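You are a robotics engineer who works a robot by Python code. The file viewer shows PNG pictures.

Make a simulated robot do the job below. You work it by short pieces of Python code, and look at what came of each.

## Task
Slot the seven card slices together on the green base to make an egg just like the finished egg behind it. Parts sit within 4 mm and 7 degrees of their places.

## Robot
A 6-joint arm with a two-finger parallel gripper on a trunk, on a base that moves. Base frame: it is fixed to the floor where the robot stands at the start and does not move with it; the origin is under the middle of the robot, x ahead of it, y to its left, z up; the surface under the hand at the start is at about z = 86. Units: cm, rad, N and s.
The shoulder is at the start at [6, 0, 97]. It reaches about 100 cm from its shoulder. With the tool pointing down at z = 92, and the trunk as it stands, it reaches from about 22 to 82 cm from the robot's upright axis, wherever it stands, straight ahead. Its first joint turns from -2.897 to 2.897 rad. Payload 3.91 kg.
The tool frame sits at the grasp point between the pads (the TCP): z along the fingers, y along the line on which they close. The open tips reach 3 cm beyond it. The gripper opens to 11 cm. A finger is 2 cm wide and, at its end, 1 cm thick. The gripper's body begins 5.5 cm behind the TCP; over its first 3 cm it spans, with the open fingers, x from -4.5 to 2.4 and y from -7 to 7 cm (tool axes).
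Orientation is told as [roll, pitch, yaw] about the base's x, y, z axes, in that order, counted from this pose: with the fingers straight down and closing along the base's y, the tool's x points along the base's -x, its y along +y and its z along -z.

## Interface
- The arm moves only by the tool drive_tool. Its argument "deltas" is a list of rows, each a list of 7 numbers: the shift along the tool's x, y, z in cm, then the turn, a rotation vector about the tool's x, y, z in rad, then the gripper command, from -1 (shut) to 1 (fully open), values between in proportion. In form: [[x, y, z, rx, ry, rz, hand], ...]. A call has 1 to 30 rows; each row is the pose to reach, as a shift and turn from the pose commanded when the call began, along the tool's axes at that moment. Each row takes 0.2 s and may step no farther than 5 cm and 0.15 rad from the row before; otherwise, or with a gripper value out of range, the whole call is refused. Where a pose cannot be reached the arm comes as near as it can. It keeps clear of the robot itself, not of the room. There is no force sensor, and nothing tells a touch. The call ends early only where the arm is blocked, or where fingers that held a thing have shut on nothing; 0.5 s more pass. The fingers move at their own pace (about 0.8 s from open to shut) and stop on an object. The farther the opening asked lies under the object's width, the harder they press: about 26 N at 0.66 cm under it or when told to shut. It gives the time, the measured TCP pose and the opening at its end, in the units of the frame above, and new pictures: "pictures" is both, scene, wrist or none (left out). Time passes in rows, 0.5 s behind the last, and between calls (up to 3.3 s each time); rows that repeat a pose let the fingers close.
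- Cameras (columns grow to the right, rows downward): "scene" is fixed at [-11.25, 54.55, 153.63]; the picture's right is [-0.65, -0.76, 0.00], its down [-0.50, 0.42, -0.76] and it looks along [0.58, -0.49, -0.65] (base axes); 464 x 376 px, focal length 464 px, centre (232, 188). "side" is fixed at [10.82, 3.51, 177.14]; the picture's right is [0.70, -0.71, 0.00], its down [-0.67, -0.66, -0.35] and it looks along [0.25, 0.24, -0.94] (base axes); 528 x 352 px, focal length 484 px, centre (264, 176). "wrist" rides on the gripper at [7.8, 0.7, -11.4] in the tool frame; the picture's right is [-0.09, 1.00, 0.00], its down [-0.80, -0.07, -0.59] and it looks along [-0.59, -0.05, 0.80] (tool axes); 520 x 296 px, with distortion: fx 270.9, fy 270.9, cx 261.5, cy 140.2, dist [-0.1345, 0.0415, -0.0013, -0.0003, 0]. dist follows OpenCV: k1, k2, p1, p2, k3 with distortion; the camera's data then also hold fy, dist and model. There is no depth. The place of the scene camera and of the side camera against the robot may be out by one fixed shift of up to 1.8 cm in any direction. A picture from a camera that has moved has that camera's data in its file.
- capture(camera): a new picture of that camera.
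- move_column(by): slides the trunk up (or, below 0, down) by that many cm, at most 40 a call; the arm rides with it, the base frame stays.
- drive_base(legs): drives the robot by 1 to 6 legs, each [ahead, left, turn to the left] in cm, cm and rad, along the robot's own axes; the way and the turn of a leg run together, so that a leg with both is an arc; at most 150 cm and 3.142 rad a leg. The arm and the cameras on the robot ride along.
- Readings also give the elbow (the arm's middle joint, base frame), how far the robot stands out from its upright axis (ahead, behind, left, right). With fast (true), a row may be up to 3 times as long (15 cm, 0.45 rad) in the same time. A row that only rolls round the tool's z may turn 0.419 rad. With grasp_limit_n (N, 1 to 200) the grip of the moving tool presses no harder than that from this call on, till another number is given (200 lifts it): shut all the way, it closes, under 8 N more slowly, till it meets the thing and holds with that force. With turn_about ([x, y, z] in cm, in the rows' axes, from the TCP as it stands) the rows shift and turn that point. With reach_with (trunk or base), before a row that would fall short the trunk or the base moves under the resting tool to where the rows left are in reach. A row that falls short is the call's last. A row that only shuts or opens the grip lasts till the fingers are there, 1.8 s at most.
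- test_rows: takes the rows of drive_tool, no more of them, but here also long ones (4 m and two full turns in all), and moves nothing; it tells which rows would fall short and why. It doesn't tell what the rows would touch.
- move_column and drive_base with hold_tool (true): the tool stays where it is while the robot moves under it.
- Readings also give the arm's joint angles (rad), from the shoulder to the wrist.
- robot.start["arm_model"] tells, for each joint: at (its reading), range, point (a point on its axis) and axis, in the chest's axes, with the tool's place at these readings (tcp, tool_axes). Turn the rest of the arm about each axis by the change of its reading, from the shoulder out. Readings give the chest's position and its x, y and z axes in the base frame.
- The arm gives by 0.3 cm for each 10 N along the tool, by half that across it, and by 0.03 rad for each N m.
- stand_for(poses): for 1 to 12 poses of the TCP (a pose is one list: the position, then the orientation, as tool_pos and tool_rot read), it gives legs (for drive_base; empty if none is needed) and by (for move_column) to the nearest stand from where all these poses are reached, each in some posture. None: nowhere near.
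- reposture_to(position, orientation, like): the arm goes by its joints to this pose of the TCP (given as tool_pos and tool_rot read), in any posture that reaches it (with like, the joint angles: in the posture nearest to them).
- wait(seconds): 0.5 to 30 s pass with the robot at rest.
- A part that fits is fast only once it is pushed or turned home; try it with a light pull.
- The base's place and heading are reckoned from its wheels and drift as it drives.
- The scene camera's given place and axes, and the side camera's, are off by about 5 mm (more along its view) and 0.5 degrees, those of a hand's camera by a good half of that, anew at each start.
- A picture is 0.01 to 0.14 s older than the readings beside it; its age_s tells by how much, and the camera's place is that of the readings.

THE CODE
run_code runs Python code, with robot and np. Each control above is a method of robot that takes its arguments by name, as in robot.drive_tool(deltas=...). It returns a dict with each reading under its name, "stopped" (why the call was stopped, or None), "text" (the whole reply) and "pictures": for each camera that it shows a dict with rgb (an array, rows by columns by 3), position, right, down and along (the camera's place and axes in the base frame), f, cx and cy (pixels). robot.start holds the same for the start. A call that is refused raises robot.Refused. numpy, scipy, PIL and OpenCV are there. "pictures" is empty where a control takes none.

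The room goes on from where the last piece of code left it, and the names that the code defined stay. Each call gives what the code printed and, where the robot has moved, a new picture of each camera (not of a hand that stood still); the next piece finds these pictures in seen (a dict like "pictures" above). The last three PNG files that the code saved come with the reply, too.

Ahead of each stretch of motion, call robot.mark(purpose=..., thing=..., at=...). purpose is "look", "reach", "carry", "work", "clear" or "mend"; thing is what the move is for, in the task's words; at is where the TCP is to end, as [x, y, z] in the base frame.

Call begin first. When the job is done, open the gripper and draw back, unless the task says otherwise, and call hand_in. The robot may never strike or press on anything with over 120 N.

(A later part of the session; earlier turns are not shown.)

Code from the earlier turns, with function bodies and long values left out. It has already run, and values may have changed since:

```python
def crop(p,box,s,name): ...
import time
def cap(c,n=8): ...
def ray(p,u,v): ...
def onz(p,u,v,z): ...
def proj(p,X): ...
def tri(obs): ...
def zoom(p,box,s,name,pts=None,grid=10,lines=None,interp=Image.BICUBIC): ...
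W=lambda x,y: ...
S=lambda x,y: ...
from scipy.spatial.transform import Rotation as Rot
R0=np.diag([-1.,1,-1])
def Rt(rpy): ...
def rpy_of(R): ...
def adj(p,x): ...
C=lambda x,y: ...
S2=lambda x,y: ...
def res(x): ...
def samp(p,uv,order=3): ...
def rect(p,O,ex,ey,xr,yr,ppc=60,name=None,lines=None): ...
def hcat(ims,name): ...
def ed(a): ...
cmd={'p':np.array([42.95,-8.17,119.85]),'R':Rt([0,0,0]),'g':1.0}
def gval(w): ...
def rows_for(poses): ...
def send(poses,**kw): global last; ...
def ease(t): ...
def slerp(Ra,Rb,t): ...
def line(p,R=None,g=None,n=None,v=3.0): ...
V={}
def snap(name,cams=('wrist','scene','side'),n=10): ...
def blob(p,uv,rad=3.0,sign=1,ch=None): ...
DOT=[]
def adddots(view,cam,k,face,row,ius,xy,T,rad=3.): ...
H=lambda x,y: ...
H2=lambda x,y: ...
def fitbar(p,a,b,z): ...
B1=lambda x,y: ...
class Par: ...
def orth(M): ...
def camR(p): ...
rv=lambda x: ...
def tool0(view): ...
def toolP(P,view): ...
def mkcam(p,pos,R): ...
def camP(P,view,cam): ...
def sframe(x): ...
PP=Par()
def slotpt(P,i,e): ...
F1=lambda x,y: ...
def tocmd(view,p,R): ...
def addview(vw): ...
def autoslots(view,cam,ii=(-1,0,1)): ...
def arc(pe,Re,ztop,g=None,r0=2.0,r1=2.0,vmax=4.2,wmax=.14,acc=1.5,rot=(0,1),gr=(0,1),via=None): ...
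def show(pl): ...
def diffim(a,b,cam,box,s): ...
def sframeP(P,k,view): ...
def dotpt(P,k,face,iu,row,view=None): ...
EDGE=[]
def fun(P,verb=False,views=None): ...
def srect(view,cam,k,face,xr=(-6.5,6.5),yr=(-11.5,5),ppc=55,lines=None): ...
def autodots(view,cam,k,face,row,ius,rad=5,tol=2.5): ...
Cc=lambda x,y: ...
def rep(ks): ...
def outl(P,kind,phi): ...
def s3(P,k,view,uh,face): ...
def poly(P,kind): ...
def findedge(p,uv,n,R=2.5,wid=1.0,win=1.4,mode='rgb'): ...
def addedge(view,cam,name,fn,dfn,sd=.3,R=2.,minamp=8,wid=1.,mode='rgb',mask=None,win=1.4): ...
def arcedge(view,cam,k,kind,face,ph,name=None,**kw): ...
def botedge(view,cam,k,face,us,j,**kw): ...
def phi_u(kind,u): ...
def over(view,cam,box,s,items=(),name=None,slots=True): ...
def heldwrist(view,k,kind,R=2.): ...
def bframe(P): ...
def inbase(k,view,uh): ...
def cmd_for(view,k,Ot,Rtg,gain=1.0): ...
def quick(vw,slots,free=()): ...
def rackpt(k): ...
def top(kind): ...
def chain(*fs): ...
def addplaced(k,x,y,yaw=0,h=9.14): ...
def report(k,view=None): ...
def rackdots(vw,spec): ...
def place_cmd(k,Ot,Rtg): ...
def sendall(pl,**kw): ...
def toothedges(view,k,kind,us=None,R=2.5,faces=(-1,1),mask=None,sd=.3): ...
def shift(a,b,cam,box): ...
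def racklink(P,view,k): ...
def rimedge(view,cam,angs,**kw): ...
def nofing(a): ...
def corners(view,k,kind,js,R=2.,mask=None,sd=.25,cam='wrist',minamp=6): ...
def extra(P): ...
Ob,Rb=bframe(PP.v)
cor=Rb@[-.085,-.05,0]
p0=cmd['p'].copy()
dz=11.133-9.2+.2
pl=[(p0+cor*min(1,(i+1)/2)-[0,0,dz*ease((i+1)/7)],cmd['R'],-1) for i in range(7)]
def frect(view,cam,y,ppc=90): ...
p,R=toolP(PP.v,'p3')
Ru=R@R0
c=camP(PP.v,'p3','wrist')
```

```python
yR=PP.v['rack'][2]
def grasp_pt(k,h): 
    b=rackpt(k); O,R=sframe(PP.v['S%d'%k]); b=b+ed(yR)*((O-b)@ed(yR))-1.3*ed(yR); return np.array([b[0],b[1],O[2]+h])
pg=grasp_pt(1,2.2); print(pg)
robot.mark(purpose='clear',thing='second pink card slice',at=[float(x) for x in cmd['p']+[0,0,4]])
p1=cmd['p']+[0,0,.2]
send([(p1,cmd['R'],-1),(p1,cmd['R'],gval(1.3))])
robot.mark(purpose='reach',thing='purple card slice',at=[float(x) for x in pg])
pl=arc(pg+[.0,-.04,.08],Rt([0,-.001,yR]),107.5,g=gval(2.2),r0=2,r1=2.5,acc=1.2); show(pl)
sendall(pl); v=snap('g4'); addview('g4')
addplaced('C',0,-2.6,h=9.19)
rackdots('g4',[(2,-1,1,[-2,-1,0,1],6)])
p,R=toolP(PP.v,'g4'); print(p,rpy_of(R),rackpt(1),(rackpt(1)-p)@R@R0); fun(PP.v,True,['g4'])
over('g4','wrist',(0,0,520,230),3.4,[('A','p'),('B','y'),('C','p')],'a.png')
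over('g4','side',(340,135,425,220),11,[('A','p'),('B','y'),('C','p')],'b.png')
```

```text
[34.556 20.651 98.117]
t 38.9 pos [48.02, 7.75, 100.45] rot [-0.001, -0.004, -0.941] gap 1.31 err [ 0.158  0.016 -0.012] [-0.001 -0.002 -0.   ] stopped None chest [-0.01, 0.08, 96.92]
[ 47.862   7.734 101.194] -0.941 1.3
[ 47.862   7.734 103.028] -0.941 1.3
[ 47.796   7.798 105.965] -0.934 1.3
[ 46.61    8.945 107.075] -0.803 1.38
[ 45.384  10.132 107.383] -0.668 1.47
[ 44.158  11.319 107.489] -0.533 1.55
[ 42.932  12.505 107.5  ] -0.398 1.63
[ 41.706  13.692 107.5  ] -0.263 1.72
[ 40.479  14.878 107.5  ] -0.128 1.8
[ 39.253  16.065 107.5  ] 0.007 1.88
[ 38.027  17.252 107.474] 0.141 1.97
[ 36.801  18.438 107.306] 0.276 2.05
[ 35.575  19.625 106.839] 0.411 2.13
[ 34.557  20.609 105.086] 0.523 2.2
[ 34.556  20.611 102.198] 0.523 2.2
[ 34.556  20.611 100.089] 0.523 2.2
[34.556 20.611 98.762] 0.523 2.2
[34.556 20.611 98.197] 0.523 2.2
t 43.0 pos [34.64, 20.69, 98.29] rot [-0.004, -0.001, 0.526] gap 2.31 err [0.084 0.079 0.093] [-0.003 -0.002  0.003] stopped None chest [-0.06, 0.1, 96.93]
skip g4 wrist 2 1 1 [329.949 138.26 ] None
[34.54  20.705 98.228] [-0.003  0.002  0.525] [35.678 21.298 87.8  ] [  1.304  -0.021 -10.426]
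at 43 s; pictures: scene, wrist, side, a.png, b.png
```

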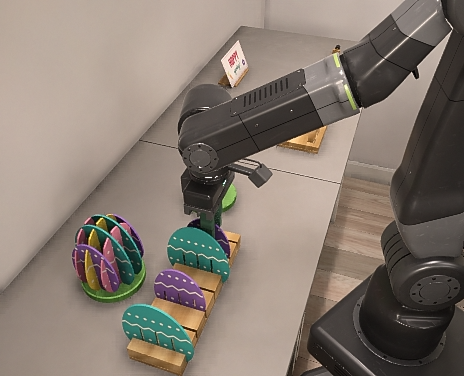

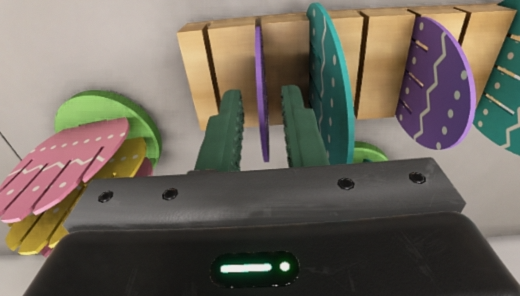

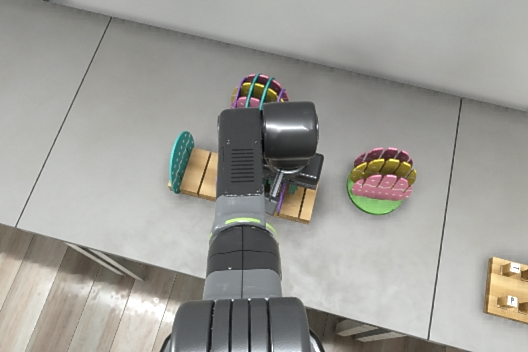

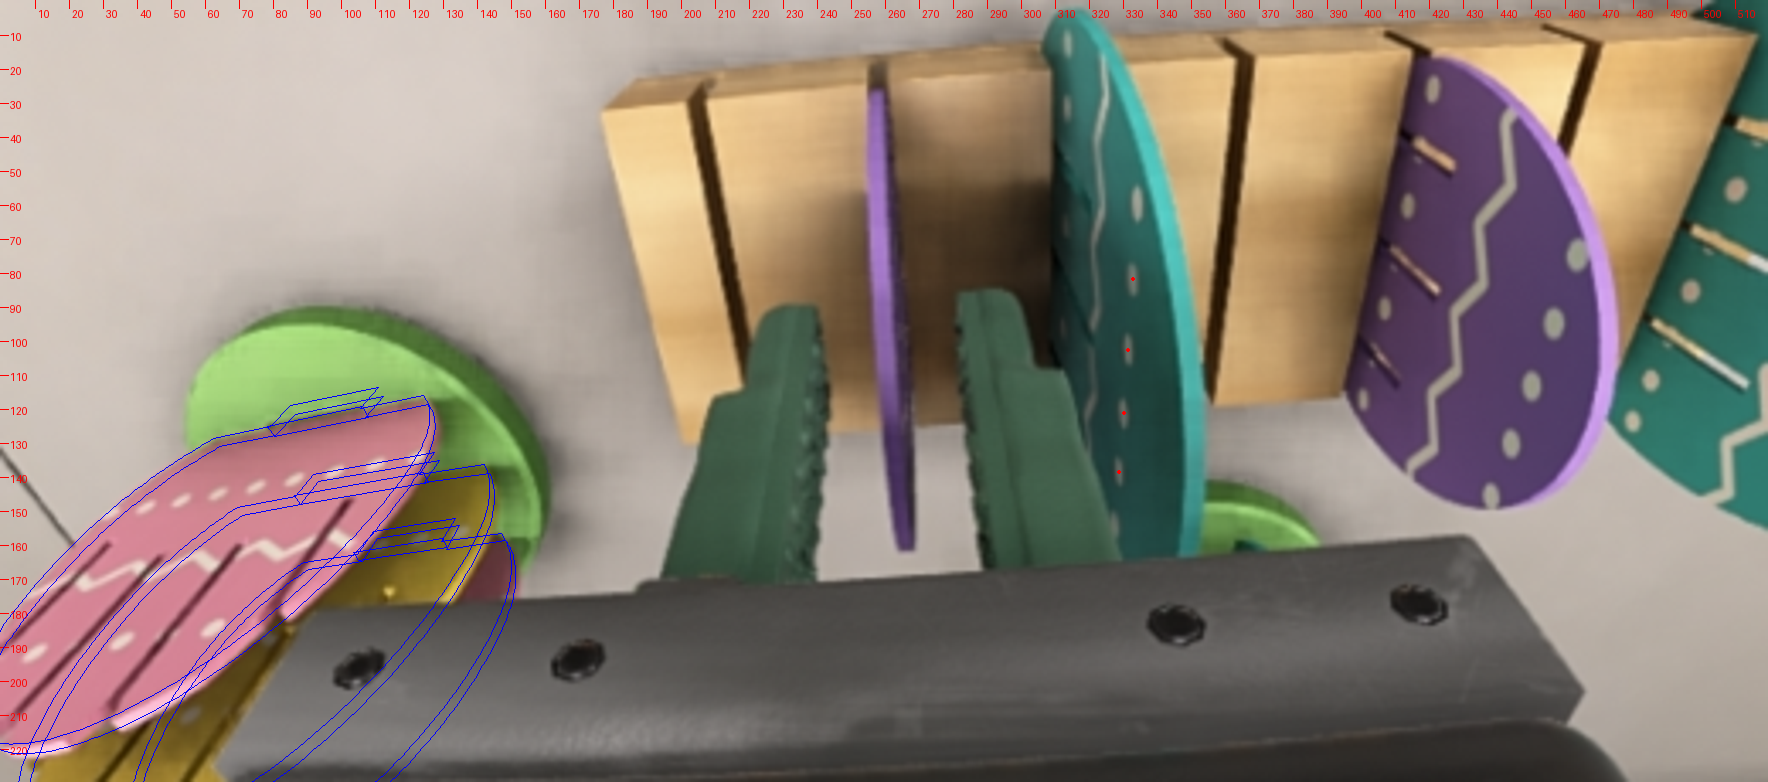

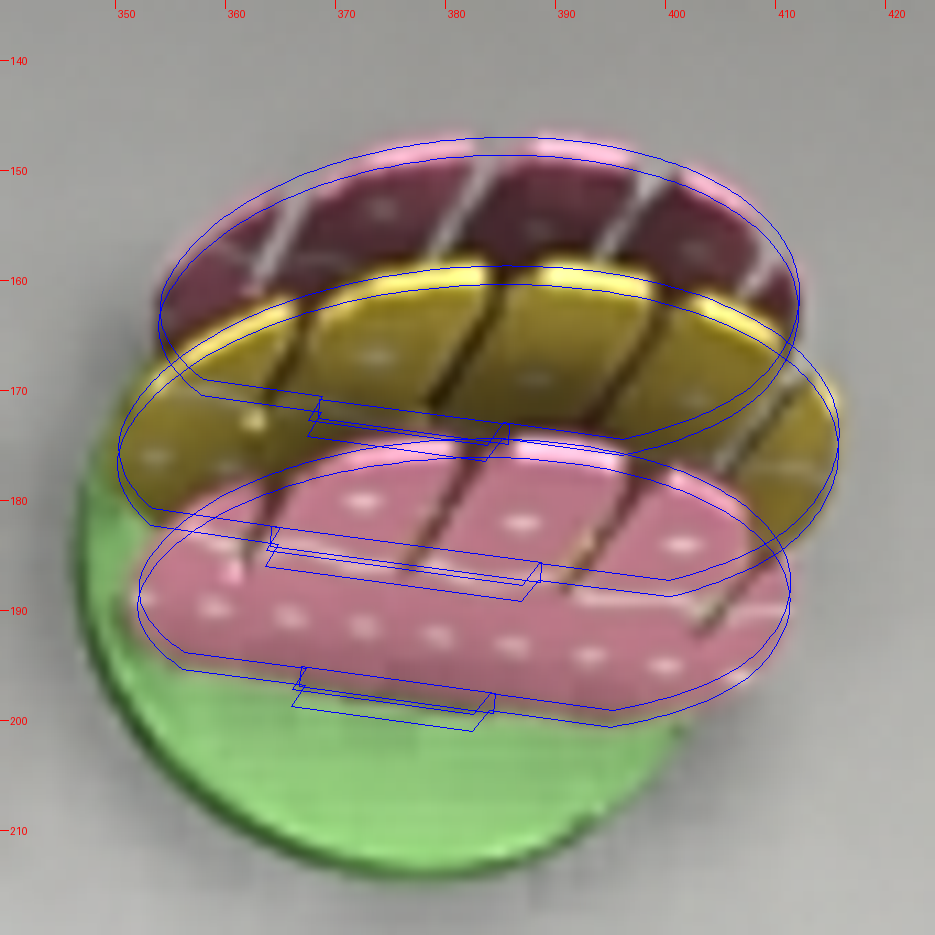

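```python
spec4=[(2,-1,1,[-3,-2,-1,0],6),(4,-1,1,[-1,0,1],6.5),(4,-1,0,[-3,-1,1,3],5),(6,-1,0,[-1,1,3,4],5)]
rackdots('g4',spec4)
autodots('g4','wrist','C',-1,0,range(-3,4),4.5,3); autodots('g4','wrist','C',-1,1,[-2,0,2],5.5,3)
autodots('g4','side','C',-1,0,range(-3,4),3,2); autodots('g4','side','C',-1,1,[-2,0,2],3,2)
def tangent(view,k,kind,side,R=2.5,sd=.25):
    """the end of an edge-on slice in the wrist picture (side -1 near, +1 far)"""
    c=camP(PP.v,view,'wrist'); ph=np.linspace(-2.3,2.3,1000); vv=proj(c,s3(PP.v,k,view,outl(PP.v,kind,ph),0))[:,1]
    a=np.array([ph[np.argmax(side*vv)]])
    addedge(view,'wrist','tan%s%d'%(k,side),lambda P,i:s3(P,k,view,outl(P,kind,a[i]),0),lambda P,i:s3(P,k,view,outl(P,kind,a[i]),.1),R=R,sd=sd,wid=.8)
tangent('g4',1,'v',-1); tangent('g4',1,'v',1)
o=PP.solve(lambda P:np.r_[fun(P),extra(P)],max_nfev=8); print(o.cost); fun(PP.v,True,['g4'])
rep(['he','egg','S1','Tg4']); report('A'); report('B'); report('C')
def inhand(view,k):
    p,R=toolP(PP.v,view); print('in hand',(s3(PP.v,k,view,np.array([[0,0],[0,-8.]]),0)-p)@R@R0)
inhand('g4',1)
hcat([srect('g4','wrist',4,-1,ppc=65),srect('g4','scene',4,1,ppc=65)],'a.png')
```

```text
259.3650854367643
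g4 wrist tan1-1 1 mean -0.46 rms 0.46
g4 wrist tan11 1 mean -0.07 rms 0.07
he [0.0631, -0.039, -0.1418, -0.0015, 0.0003, -0.0003] +- [0.032 0.024 0.041 0.001 0.001 0.001]
egg [5.965, -5.2074, 9.0618, 6.5529, -9.1897, -10.4019] +- [0.013 0.054 0.059 0.321 0.059 0.066]
S1 [35.6982, 21.2951, 95.8869, 0.5233, -0.0009, 0.0007] +- [0.026 0.019 0.044 0.002 0.002 0.002]
Tg4 [-0.0269, 0.0503, 0.0055, 0.0013, -0.0001, 0.0002] +- [0.018 0.019 0.021 0.001 0.001 0.001]
A foot [-0.047  2.663  0.067] dot row [-0.027  2.651  9.207] lean [ 0.002 -0.001  1.   ] u [ 1.    -0.008 -0.002]
B foot [0.047 0.013 0.06 ] dot row [0.058 0.008 9.2  ] lean [ 0.001 -0.001  1.   ] u [ 1.    -0.004 -0.001]
C foot [-0.042 -2.577  0.097] dot row [-0.046 -2.568  9.237] lean [-0.     0.001  1.   ] u [1. 0. 0.]
in hand [[  1.309  -0.041  -2.345]
 [  1.315  -0.028 -10.345]]
at 43 s; pictures: a.png
```

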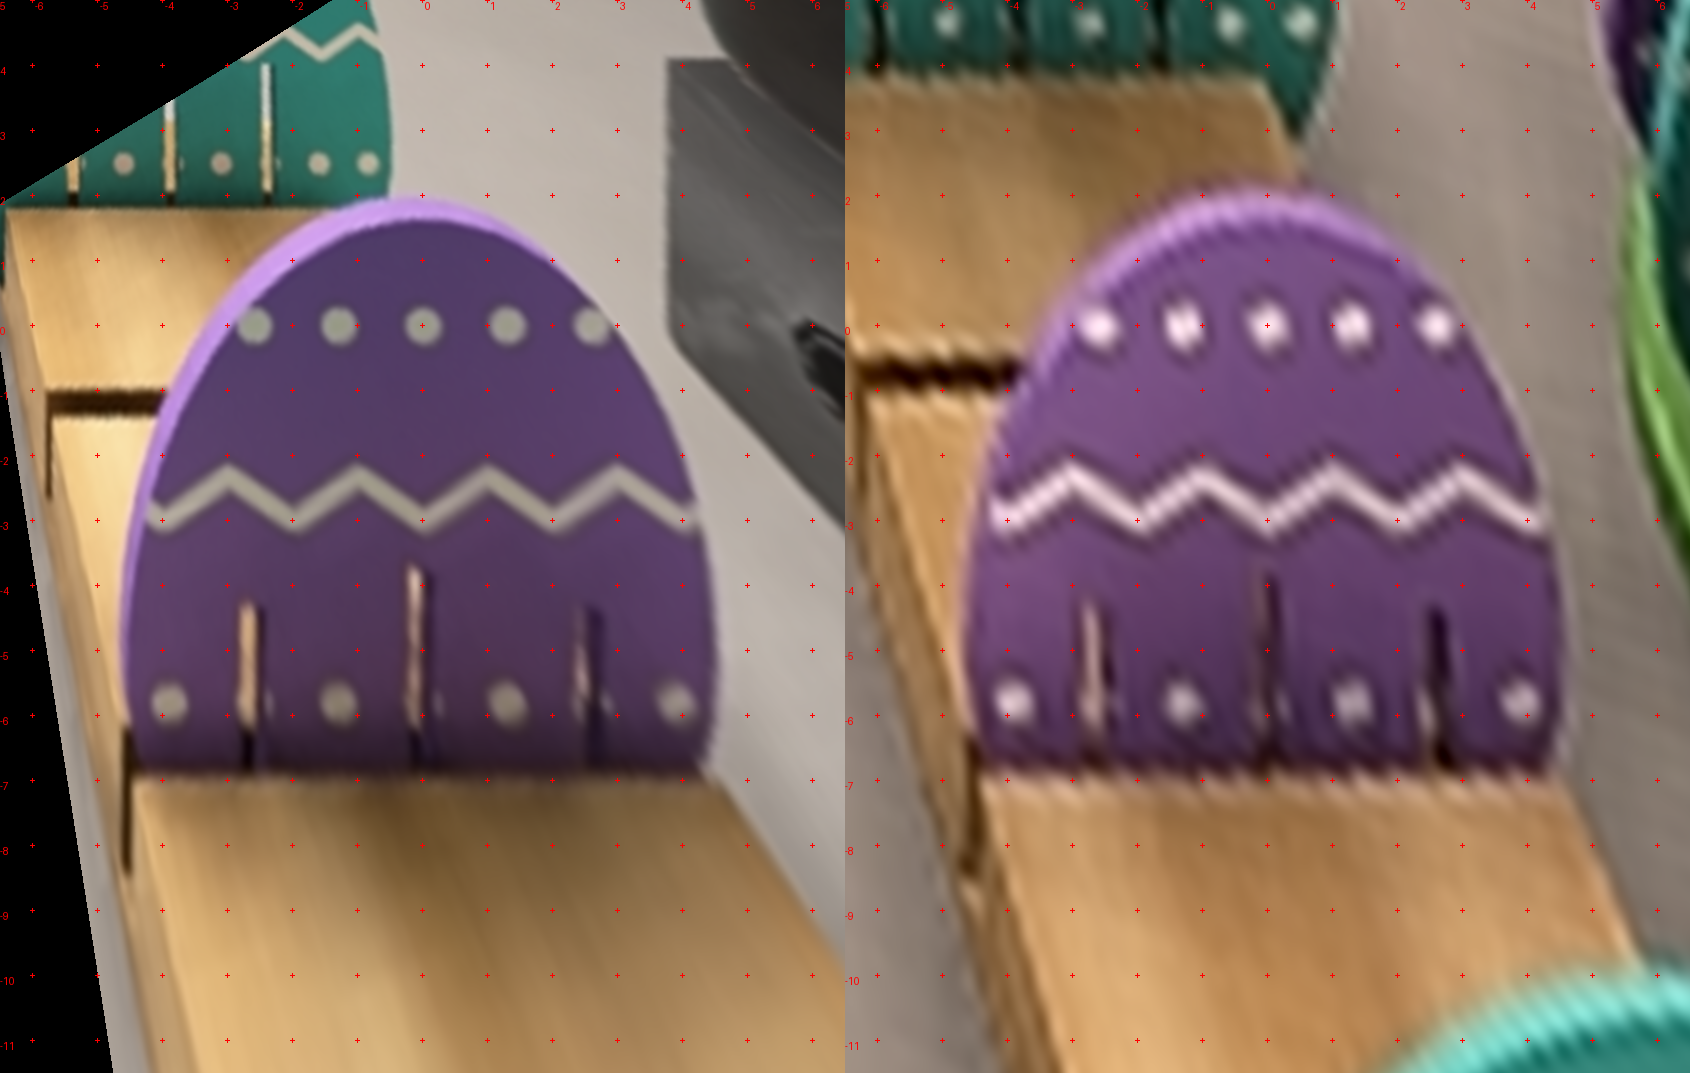

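```python
send([(cmd['p'],cmd['R'],-1)]); v=snap('g4b'); addview('g4b')
def measure_grip(vw,k,kind,spec,h):
    rackdots(vw,spec); H_='H%d'%k
    PP.add('S'+H_,[1.3,0,-h,0.002,0.001,0],[.5,.01,1,.003,.002,.1])
    f=lambda P:np.r_[fun(P,views=[vw]),racklink(P,vw,k)]
    PP.solve(f,free=['T'+vw,'S'+H_]); heldwrist(vw,H_,kind)
    if kind=='v': tangent(vw,H_,kind,-1,sd=.5)
    PP.solve(f,free=['T'+vw,'S'+H_]); fun(PP.v,True,[vw]); rep(['S'+H_]); print(racklink(PP.v,vw,k))
measure_grip('g4b',1,'v',spec4,2.34)
assert .1<last['finger_gap']<.4 and abs(PP.v['SH1'][0]-1.3)<.08
def cross_target(x,lift):
    Ob,Rb=bframe(PP.v); q=np.array([inbase(k,None,[[x,0.]])[0] for k in 'ABC']).mean(0)
    return Ob+Rb@(q+[0,0,lift]),Rb@rv([0,0,np.pi/2-.003])
pc,Rc=place_cmd('H1',*cross_target(3.9,11.6)); print(pc,rpy_of(Rc))
pl=arc(pc+[0,0,.04],Rc,114.5,r0=3,r1=2,acc=.9); print(len(pl))
robot.mark(purpose='carry',thing='purple card slice',at=[float(x) for x in pc-[0,0,11.6]])
sendall(pl); v=snap('p4'); addview('p4')
print(shift('g4b','p4','wrist',(254,35,261,110)))
LOW=[('A','p'),('B','y'),('C','p')]
hcat([over('p4','wrist',(215,0,385,130),6,[('H1','v')]+LOW,slots=False),over('p4','scene',(175,70,250,220),7,[('H1','v')]+LOW,slots=False)],'a.png')
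hcat([zoom(V['p4']['wrist'],(215,0,385,130),6,None),srect('p4','scene','H1',1,ppc=55)],'b.png')
```

```text
t 43.7 pos [34.55, 20.69, 98.29] rot [-0.004, -0.001, 0.526] gap 0.19 err [-0.006  0.079  0.093] [-0.003 -0.002  0.003] stopped None chest [-0.06, 0.1, 96.93]
g4b wrist topL 8 mean 0.09 rms 0.20
g4b wrist topR 3 mean -0.27 rms 0.30
g4b wrist tanH1-1 1 mean -0.12 rms 0.12
SH1 [1.2735, -0.0062, -2.2906, 0.0052, -0.0006, -0.0011] +- [0.029 0.008 0.026 0.002 0.002 0.003]
[-0.012 -0.732 -0.254]
[ 51.309   5.34  110.559] [0.001 0.001 0.625]
15
t 47.3 pos [51.42, 5.34, 110.47] rot [0.002, 0.0, 0.624] gap 0.19 err [ 0.111 -0.    -0.129] [ 0.002 -0.    -0.001] stopped None chest [0.0, 0.07, 96.93]
[0.427 0.368]
at 47 s; pictures: scene, wrist, side, a.png, b.png
```

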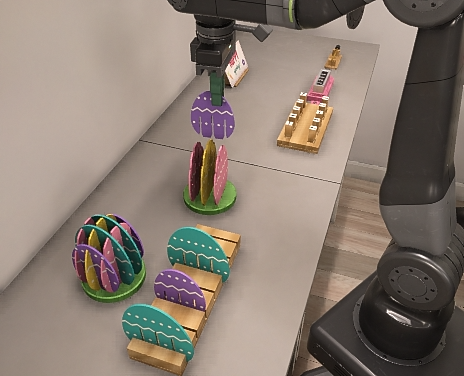

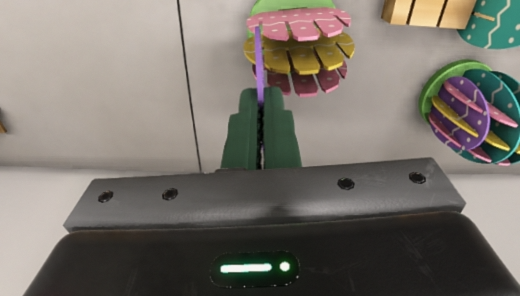

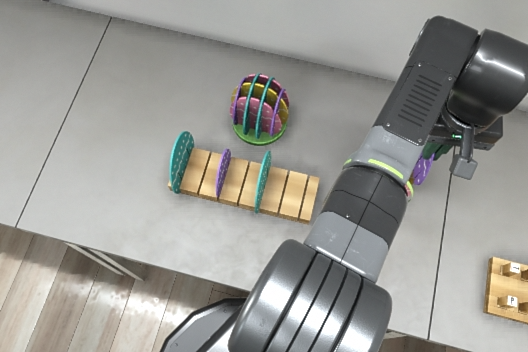

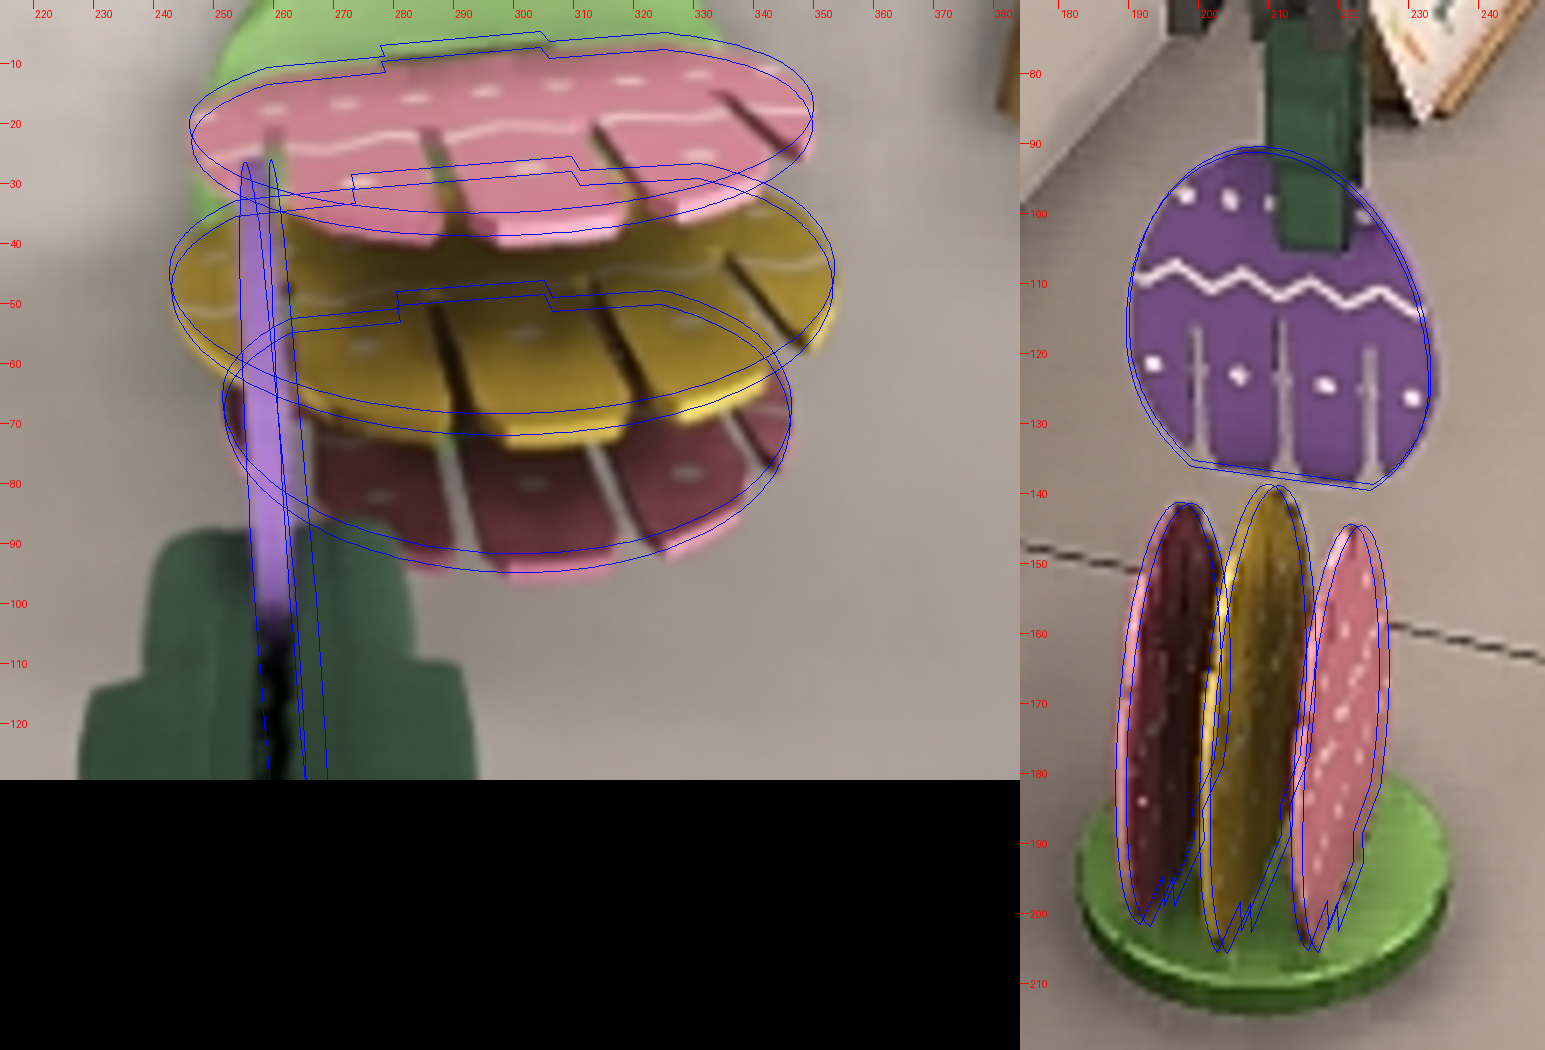

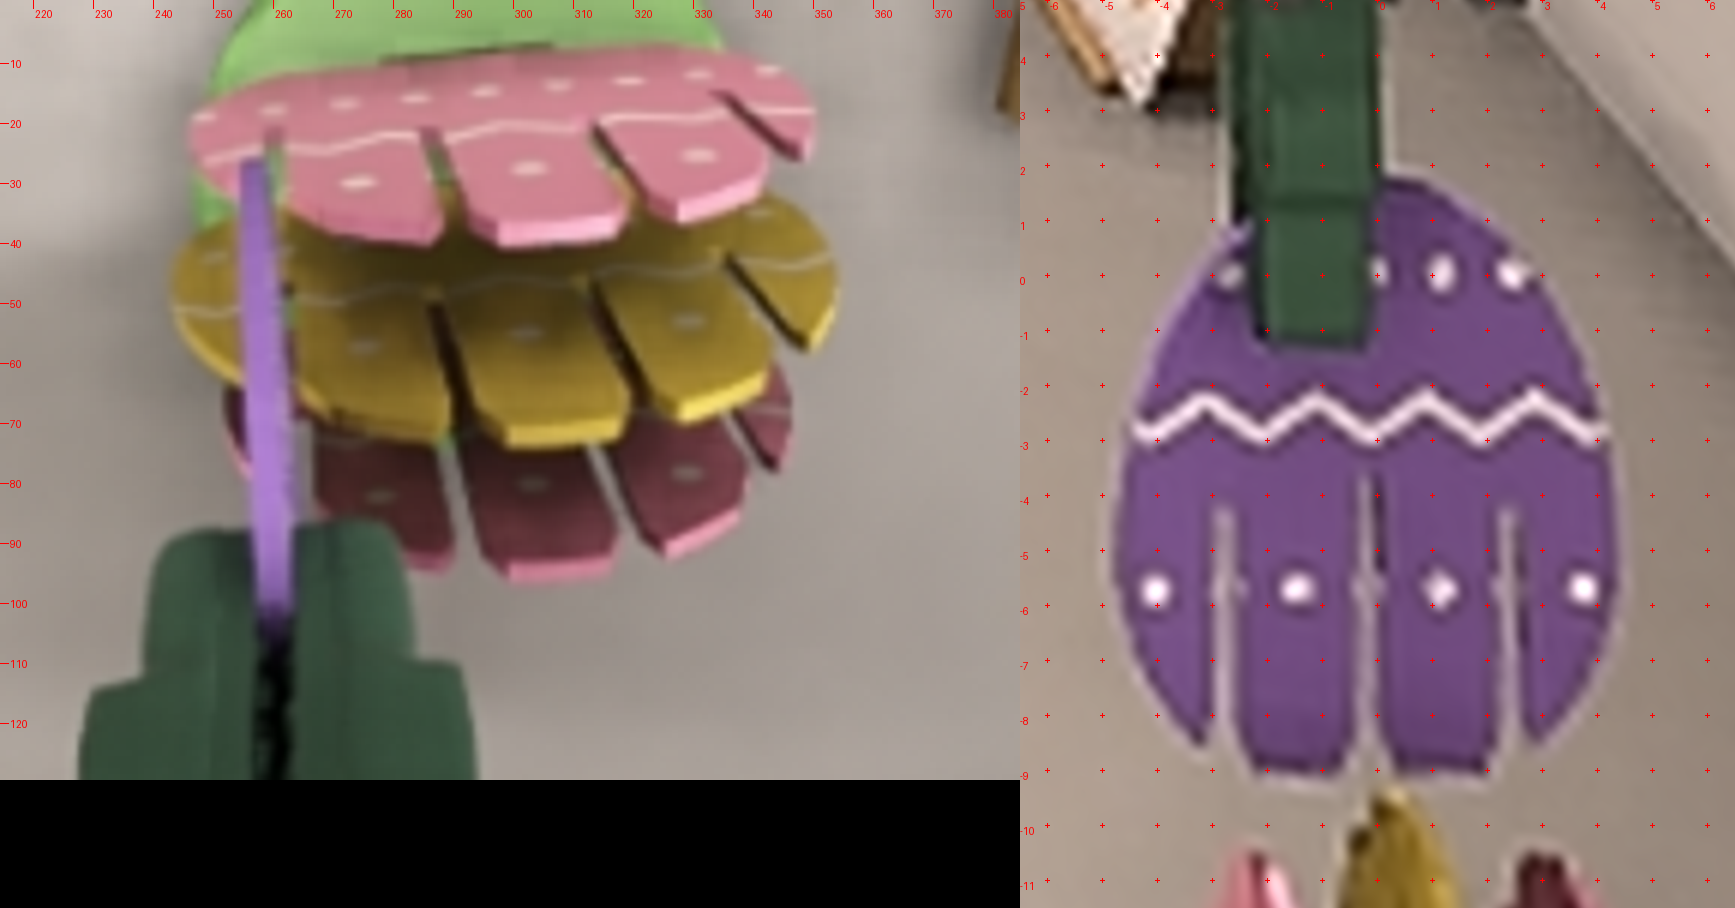

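```python
def addview(vw):
    if 'T'+vw not in PP.v: PP.add('T'+vw,np.zeros(6),[.1]*3+[.002]*3)
for k in PP.s:
    if k[0]=='T': PP.s[k]=np.array([.1]*3+[.002]*3)
def lowdots(vw,spec,tol0=3.5,free=()):
    for it in range(2):
        DOT[:]=[D for D in DOT if not(D[0]==vw and D[1]=='wrist')]
        for k,face,row,ius,rad in spec: autodots(vw,'wrist',k,face,row,ius,rad,tol0 if it==0 else .8)
        PP.solve(lambda P:fun(P,views=[vw]),free=['T'+vw,*free])
clearm=lambda a:(np.abs(a[:,0]-258)>9)&~((a[:,1]>81)&(np.abs(a[:,0]-260)<27+np.clip(a[:,1]-100,0,None)*.5))&(a[:,1]<156)
PP.v['Tp4'][:3]=-.17*ed(.63)
autodots('p4','scene','H1',1,0,[-3,-1,1,3],3,2); autodots('p4','scene','H1',1,1,[1],3,2)
lowdots('p4',[('C',-1,1,[-2,0,2],4.5),('C',-1,0,range(-3,4),3.5),('B',-1,1,[-2,0,2],4),('A',-1,1,[-2,0,2],4)])
for k,kind in LOW: toothedges('p4',k,kind,R=1.5,mask=clearm)
heldwrist('p4','H1','v'); tangent('p4','H1','v',-1,sd=.5)
def extra(P):
    r=[racklink(P,vw,k) for vw,k in GR]+[[(P['SA'][2]-P['S'+k][2])/.03] for k in 'BC']
    return np.concatenate(r)
GR=[('g3b',5),('g2b',3),('g4b',1)]
t0=time.time(); o=PP.solve(lambda P:np.r_[fun(P),extra(P)],max_nfev=8); print(o.cost,time.time()-t0); fun(PP.v,True,['p4'])
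rep(['he','scene','base','SH1','Tp4']); report('A'); report('B'); report('C'); report('H1','p4')
def fingers(vw):
    p,R=toolP(PP.v,vw); Ob,Rb=bframe(PP.v); print('finger tip',(p+R@[0,0,3]-Ob)@Rb,'tcp',(p-Ob)@Rb)
fingers('p4')
for vw in V:
    p,R=toolP(PP.v,vw); print(vw,PP.v['T'+vw],'cmd',V[vw]['cp']-p,Rot.from_matrix(V[vw]['cR']@R.T).as_rotvec())
hcat([over('p4','wrist',(215,0,385,130),6,[('H1','v')]+LOW,slots=False),over('p4','scene',(175,70,250,220),7,[('H1','v')]+LOW,slots=False)],'a.png')
```

```text
skip p4 wrist B 0 1 [301.872  54.97 ] None
skip p4 wrist B 2 1 [274.857  57.166] None
skip p4 wrist B 0 1 [302.184  54.807] None
skip p4 wrist B 2 1 [275.184  57.011] None
279.40843543687646 19.38228154182434
p4 wrist B dots [[-0.34, -0.18]]
p4 wrist toothA-1 8 mean 0.15 rms 0.16
p4 wrist toothA1 8 mean 0.04 rms 0.13
p4 wrist toothB-1 11 mean -0.03 rms 0.16
p4 wrist toothB1 11 mean -0.05 rms 0.13
p4 wrist toothC-1 10 mean 0.03 rms 0.09
p4 wrist toothC1 11 mean -0.03 rms 0.11
p4 wrist topL 8 mean 0.07 rms 0.29
p4 wrist topR 1 mean -0.94 rms 0.94
p4 wrist tanH1-1 1 mean -0.55 rms 0.55
he [0.0682, -0.0319, -0.1156, -0.001, -0.0002, -0.0005] +- [0.035 0.021 0.046 0.001 0.001 0.001]
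scene [0.2887, 0.49, 0.3904, 0.0007, -0.003, -0.0085] +- [0.108 0.114 0.112 0.001 0.001 0.002]
base [50.0313, 9.2231, 87.444, 2.2043] +- [0.036 0.032 0.052 0.002]
SH1 [1.2737, -0.003, -2.2879, 0.0038, -0.0014, -0.0015] +- [0.037 0.009 0.052 0.002 0.002 0.003]
Tp4 [-0.09, -0.1013, 0.0038, -0.0006, 0.0013, -0.0006] +- [0.038 0.043 0.038 0.001 0.001 0.001]
A foot [-0.052  2.659  0.078] dot row [-0.037  2.656  9.218] lean [ 0.002 -0.     1.   ] u [ 1.    -0.007 -0.002]
B foot [ 0.034 -0.007  0.104] dot row [0.034 0.006 9.244] lean [0.    0.001 1.   ] u [ 1.    -0.004 -0.   ]
C foot [-0.037 -2.57   0.084] dot row [-0.047 -2.571  9.224] lean [-0.001 -0.     1.   ] u [ 1.    -0.001  0.001]
H1 foot [ 3.902 -0.028 11.68 ] dot row [ 3.927 -0.005 20.82 ] lean [0.003 0.003 1.   ] u [ 0.006  1.    -0.003]
finger tip [ 3.908 -1.281 20.113] tcp [ 3.921 -1.269 23.113]
start [ 0.006  0.042 -0.117  0.    -0.001 -0.001] cmd [-0.018 -0.031  0.117] [-0.001 -0.001  0.001]
h1 [-0.027 -0.02   0.011 -0.002  0.    -0.   ] cmd [-0.066 -0.073  0.095] [ 0.002 -0.003 -0.003]
g1 [ 0.038 -0.026  0.074  0.     0.    -0.   ] cmd [-0.065 -0.106  0.035] [-0.002  0.002  0.004]
c1 [ 0.048  0.01  -0.028  0.001 -0.001 -0.   ] cmd [-0.033  0.007  0.059] [ 0.002 -0.001  0.002]
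p1 [-0.045 -0.071 -0.008 -0.     0.001 -0.   ] cmd [ 0.026 -0.034 -0.005] [ 0.005  0.001 -0.001]
p1b [-0.061  0.039  0.015 -0.     0.    -0.   ] cmd [0.018 0.055 0.1  ] [-0.002  0.     0.004]
p1c [ 0.049 -0.006  0.006 -0.    -0.     0.   ] cmd [-0.008  0.003 -0.045] [-0.    -0.     0.004]
g2 [ 0.019  0.03  -0.03  -0.001  0.002 -0.   ] cmd [ 0.031 -0.056  0.061] [ 0.001 -0.008 -0.001]
g2b [ 0.015 -0.072  0.022 -0.    -0.     0.001] cmd [ 0.032 -0.038 -0.012] [ 0.001 -0.002 -0.   ]
p2 [ 0.077  0.045 -0.056 -0.     0.001  0.001] cmd [-0.02   0.018  0.108] [0.002 0.001 0.001]
p2c [-0.006  0.033  0.086  0.    -0.    -0.   ] cmd [ 0.006 -0.005 -0.359] [-0.001  0.003 -0.   ]
p2d [-0.001  0.013  0.042  0.001  0.    -0.   ] cmd [-0.037  0.006 -0.612] [-0.002  0.002 -0.   ]
g3 [ 0.009 -0.022 -0.034  0.     0.     0.001] cmd [-0.014 -0.064  0.081] [0.002 0.002 0.003]
g3b [-0.017 -0.006 -0.072  0.003 -0.001 -0.001] cmd [-0.056  0.017  0.007] [-0.002 -0.003  0.002]
p3 [-0.003  0.051  0.053  0.001 -0.     0.   ] cmd [-0.071  0.046 -0.046] [-0.003  0.001 -0.   ]
p3c [-0.048 -0.008  0.04  -0.001  0.002  0.   ] cmd [-0.023  0.053 -0.313] [-0.005  0.001  0.   ]
g4 [-0.022  0.052  0.007  0.001  0.     0.   ] cmd [ 0.007 -0.073 -0.038] [ 0.003 -0.001 -0.001]
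g4b [ 0.051 -0.008 -0.106 -0.    -0.001  0.002] cmd [ 0.028 -0.14   0.027] [ 0.004 -0.001 -0.001]
p4 [-0.09  -0.101  0.004 -0.001  0.001 -0.001] cmd [-0.02   0.028  0.042] [-0.001 -0.004  0.001]
at 47 s; pictures: a.png
```

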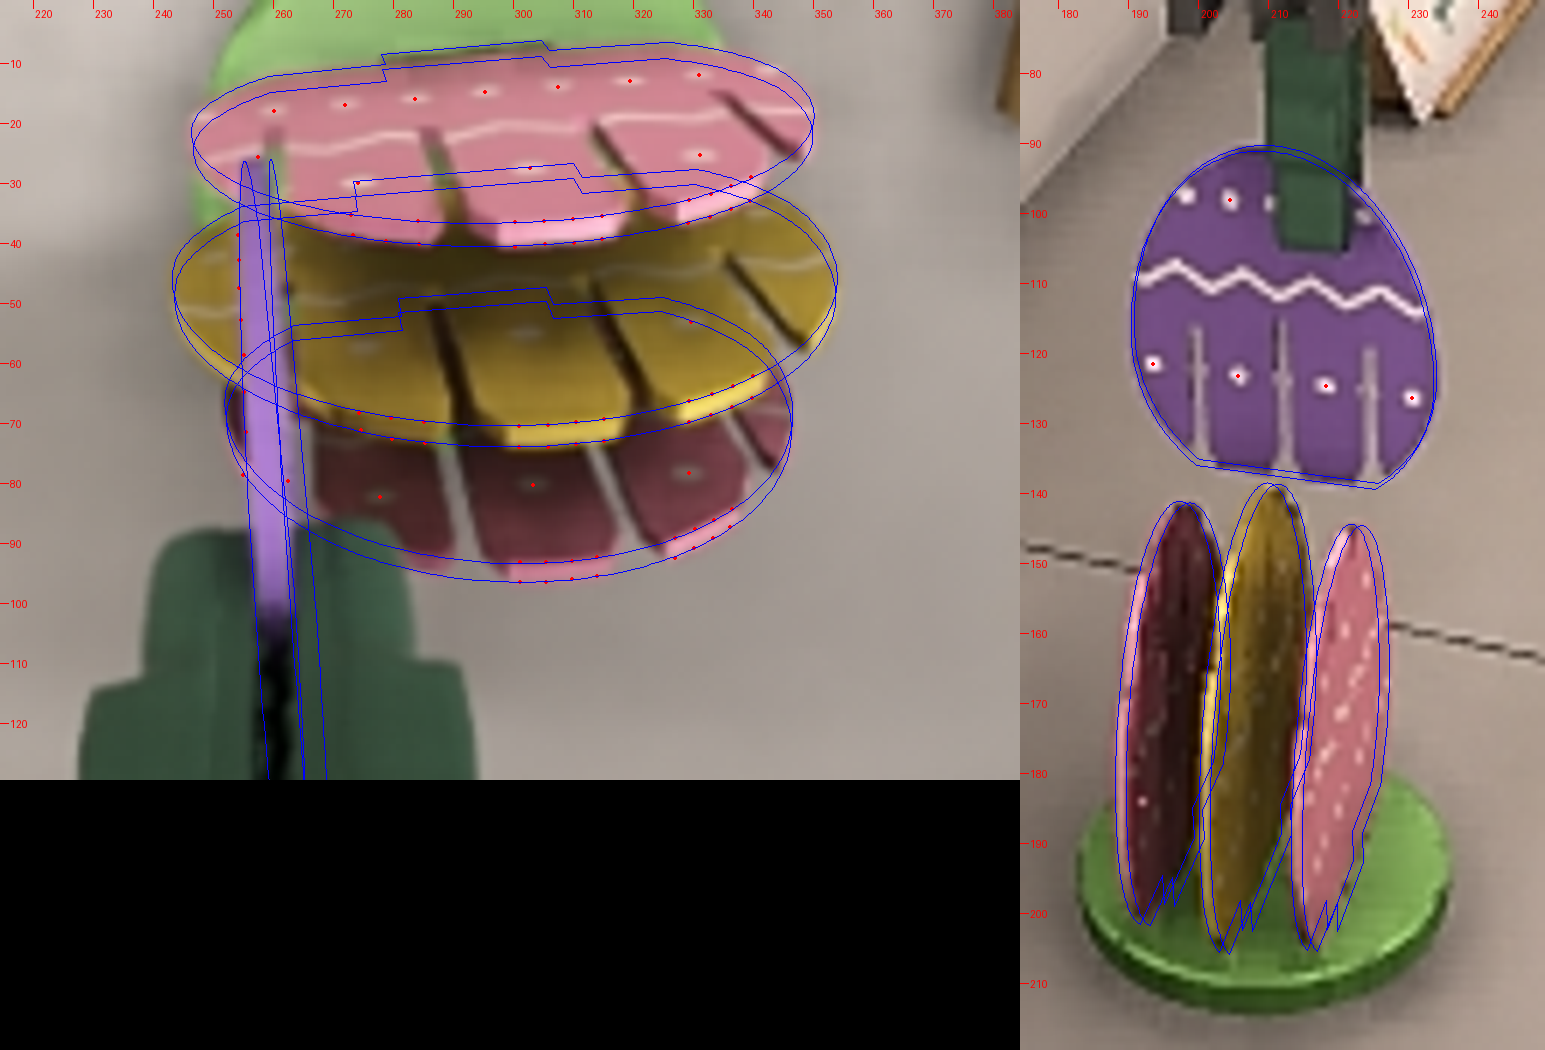

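```python
def descend(cor,dz,n,R=None):
    p0=cmd['p'].copy(); R=cmd['R'] if R is None else R
    return [(p0+cor*min(1,(i+1)/2)-[0,0,dz*ease((i+1)/n)],slerp(cmd['R'],R,min(1,(i+1)/2)),cmd['g']) for i in range(n)]
Ob,Rb=bframe(PP.v)
robot.mark(purpose='work',thing='purple card slice',at=[float(x) for x in cmd['p']-[0,0,11.6]])
send(descend(Rb@[-.025,.025,0],7.4,12)); v=snap('p4b'); addview('p4b')
def init_from_cmd(vw,prev):
    p,R=toolP(PP.v,prev); p0,R0_=tool0(vw)
    PP.v['T'+vw][:3]=p+V[vw]['cp']-V[prev]['cp']-p0
def fitlow(vw,prev,held,spec,sdots,mask=clearm):
    init_from_cmd(vw,prev)
    DOT[:]=[D for D in DOT if D[0]!=vw]
    for row,ius in sdots: autodots(vw,'scene',held,1,row,ius,3,2)
    lowdots(vw,spec)
    for k,kind in LOW: toothedges(vw,k,kind,R=1.8,mask=mask)
    PP.solve(lambda P:fun(P,views=[vw]),free=['T'+vw]); fun(PP.v,True,[vw]); print(PP.v['T'+vw]); report(held,vw); fingers(vw)
specL=[('C',-1,1,[-2,0,2],5.5),('C',-1,0,range(-3,3),4.5)]
fitlow('p4b','p4','H1',specL,[(1,[1])])
hcat([over('p4b','wrist',(215,0,405,160),5.5,[('H1','v')]+LOW,slots=False),over('p4b','scene',(175,90,250,220),7,[('H1','v')]+LOW,slots=False)],'a.png')
```

```text
t 50.1 pos [51.33, 5.33, 103.21] rot [0.002, 0.0, 0.624] gap 0.19 err [ 0.016 -0.045  0.011] [ 0.002 -0.    -0.001] stopped None chest [0.0, 0.07, 96.93]
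p4b wrist toothA-1 8 mean 0.05 rms 0.19
p4b wrist toothA1 4 mean 0.28 rms 0.31
p4b wrist toothB-1 8 mean 0.00 rms 0.24
p4b wrist toothB1 8 mean -0.19 rms 0.30
p4b wrist toothC-1 10 mean 0.04 rms 0.14
p4b wrist toothC1 11 mean -0.12 rms 0.16
[-0.034 -0.008  0.031  0.003  0.     0.003]
H1 foot [ 3.844 -0.036  4.308] dot row [ 3.869 -0.023 13.448] lean [0.003 0.002 1.   ] u [ 0.003  1.    -0.002]
finger tip [ 3.854 -1.299 12.74 ] tcp [ 3.867 -1.289 15.74 ]
at 50 s; pictures: scene, wrist, side, a.png
```

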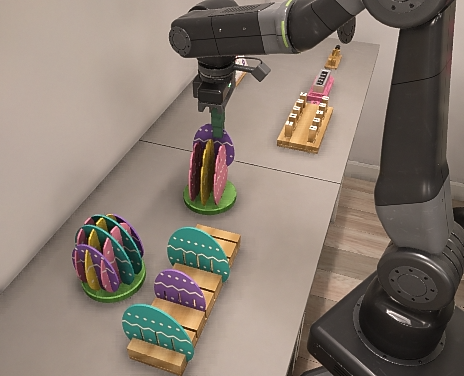

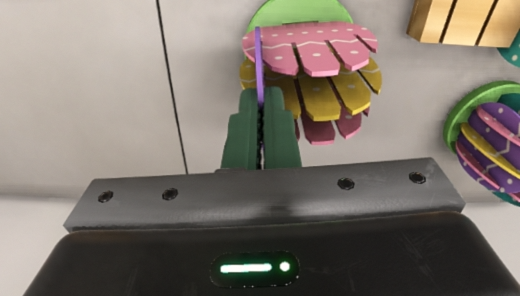

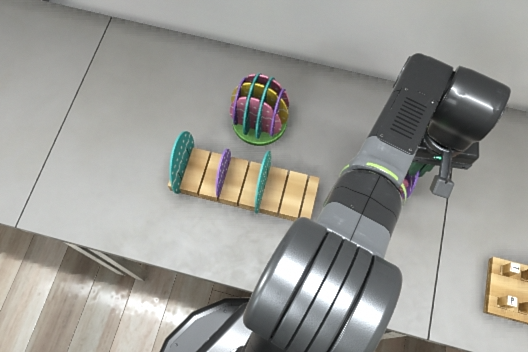

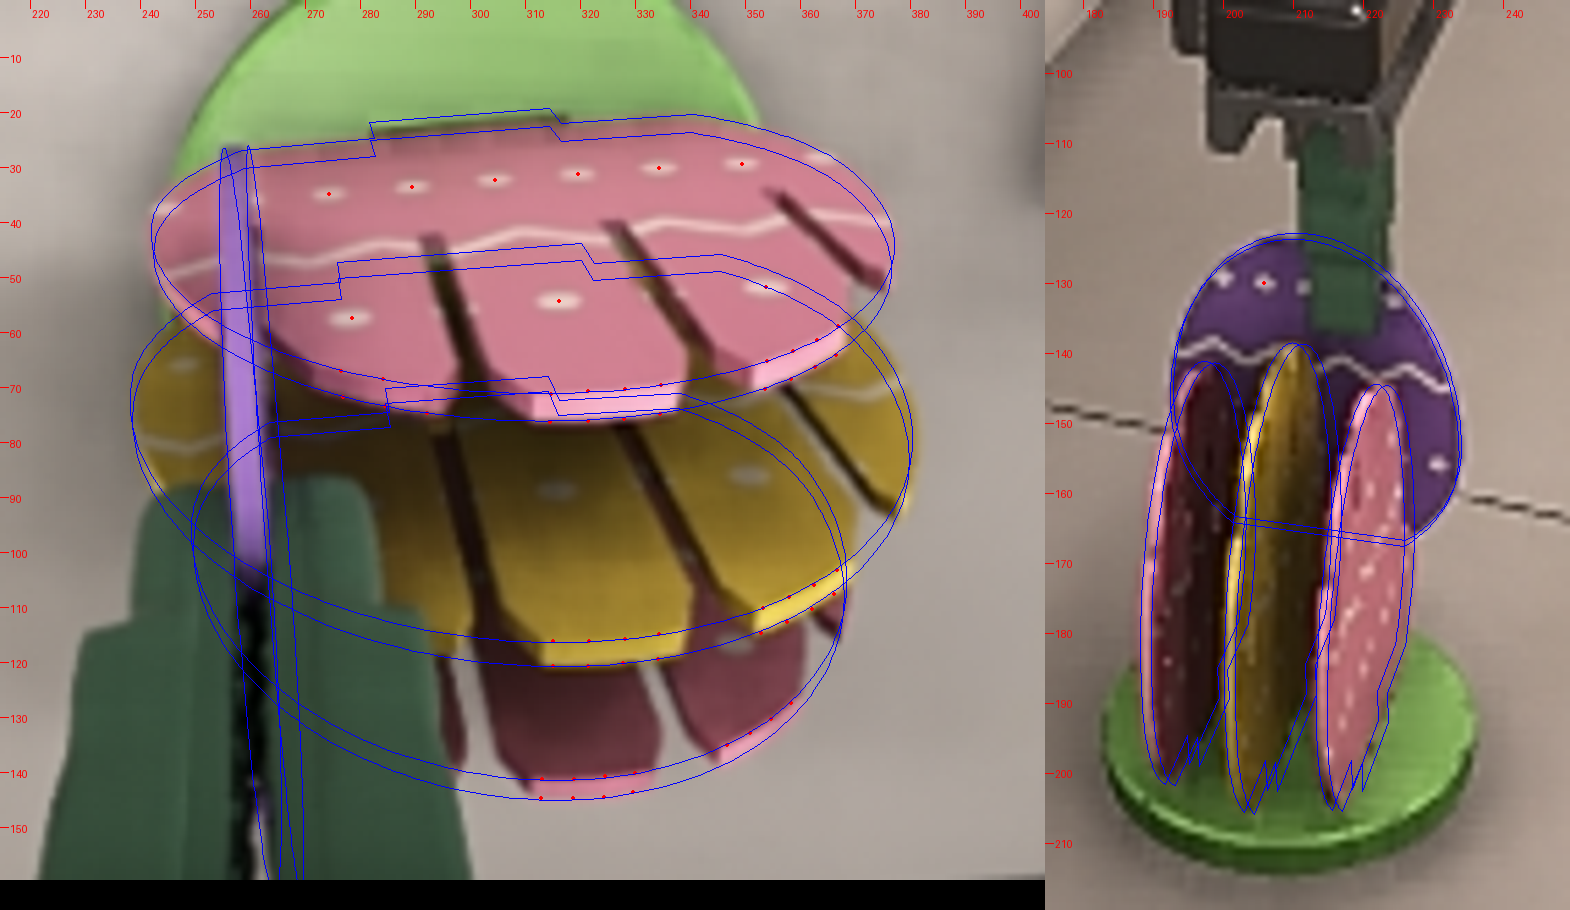

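```python
send(descend(Rb@[.015,.02,0],4.4,8)); v=snap('p4c'); addview('p4c')
fitlow('p4c','p4b','H1',specL,[])
hcat([over('p4c','wrist',(215,0,425,175),5,[('H1','v')]+LOW,slots=False),over('p4c','scene',(175,100,250,220),7.5,[('H1','v')]+LOW,slots=False)],'a.png')
```

```text
t 51.9 pos [51.36, 5.41, 98.96] rot [0.0, -0.001, 0.626] gap 0.19 err [0.021 0.035 0.161] [ 0.001 -0.002  0.001] stopped None chest [-0.03, 0.06, 96.94]
p4c wrist toothB-1 4 mean -0.39 rms 0.39
p4c wrist toothB1 1 mean -0.24 rms 0.24
p4c wrist toothC-1 9 mean 0.01 rms 0.12
p4c wrist toothC1 10 mean 0.07 rms 0.14
[ 0.017 -0.038  0.004  0.001  0.     0.002]
H1 foot [3.871 0.006 0.074] dot row [3.873 0.004 9.214] lean [ 0. -0.  1.] u [0.004 1.    0.   ]
finger tip [ 3.859 -1.27   8.504] tcp [ 3.864 -1.266 11.504]
at 52 s; pictures: scene, wrist, side, a.png
```

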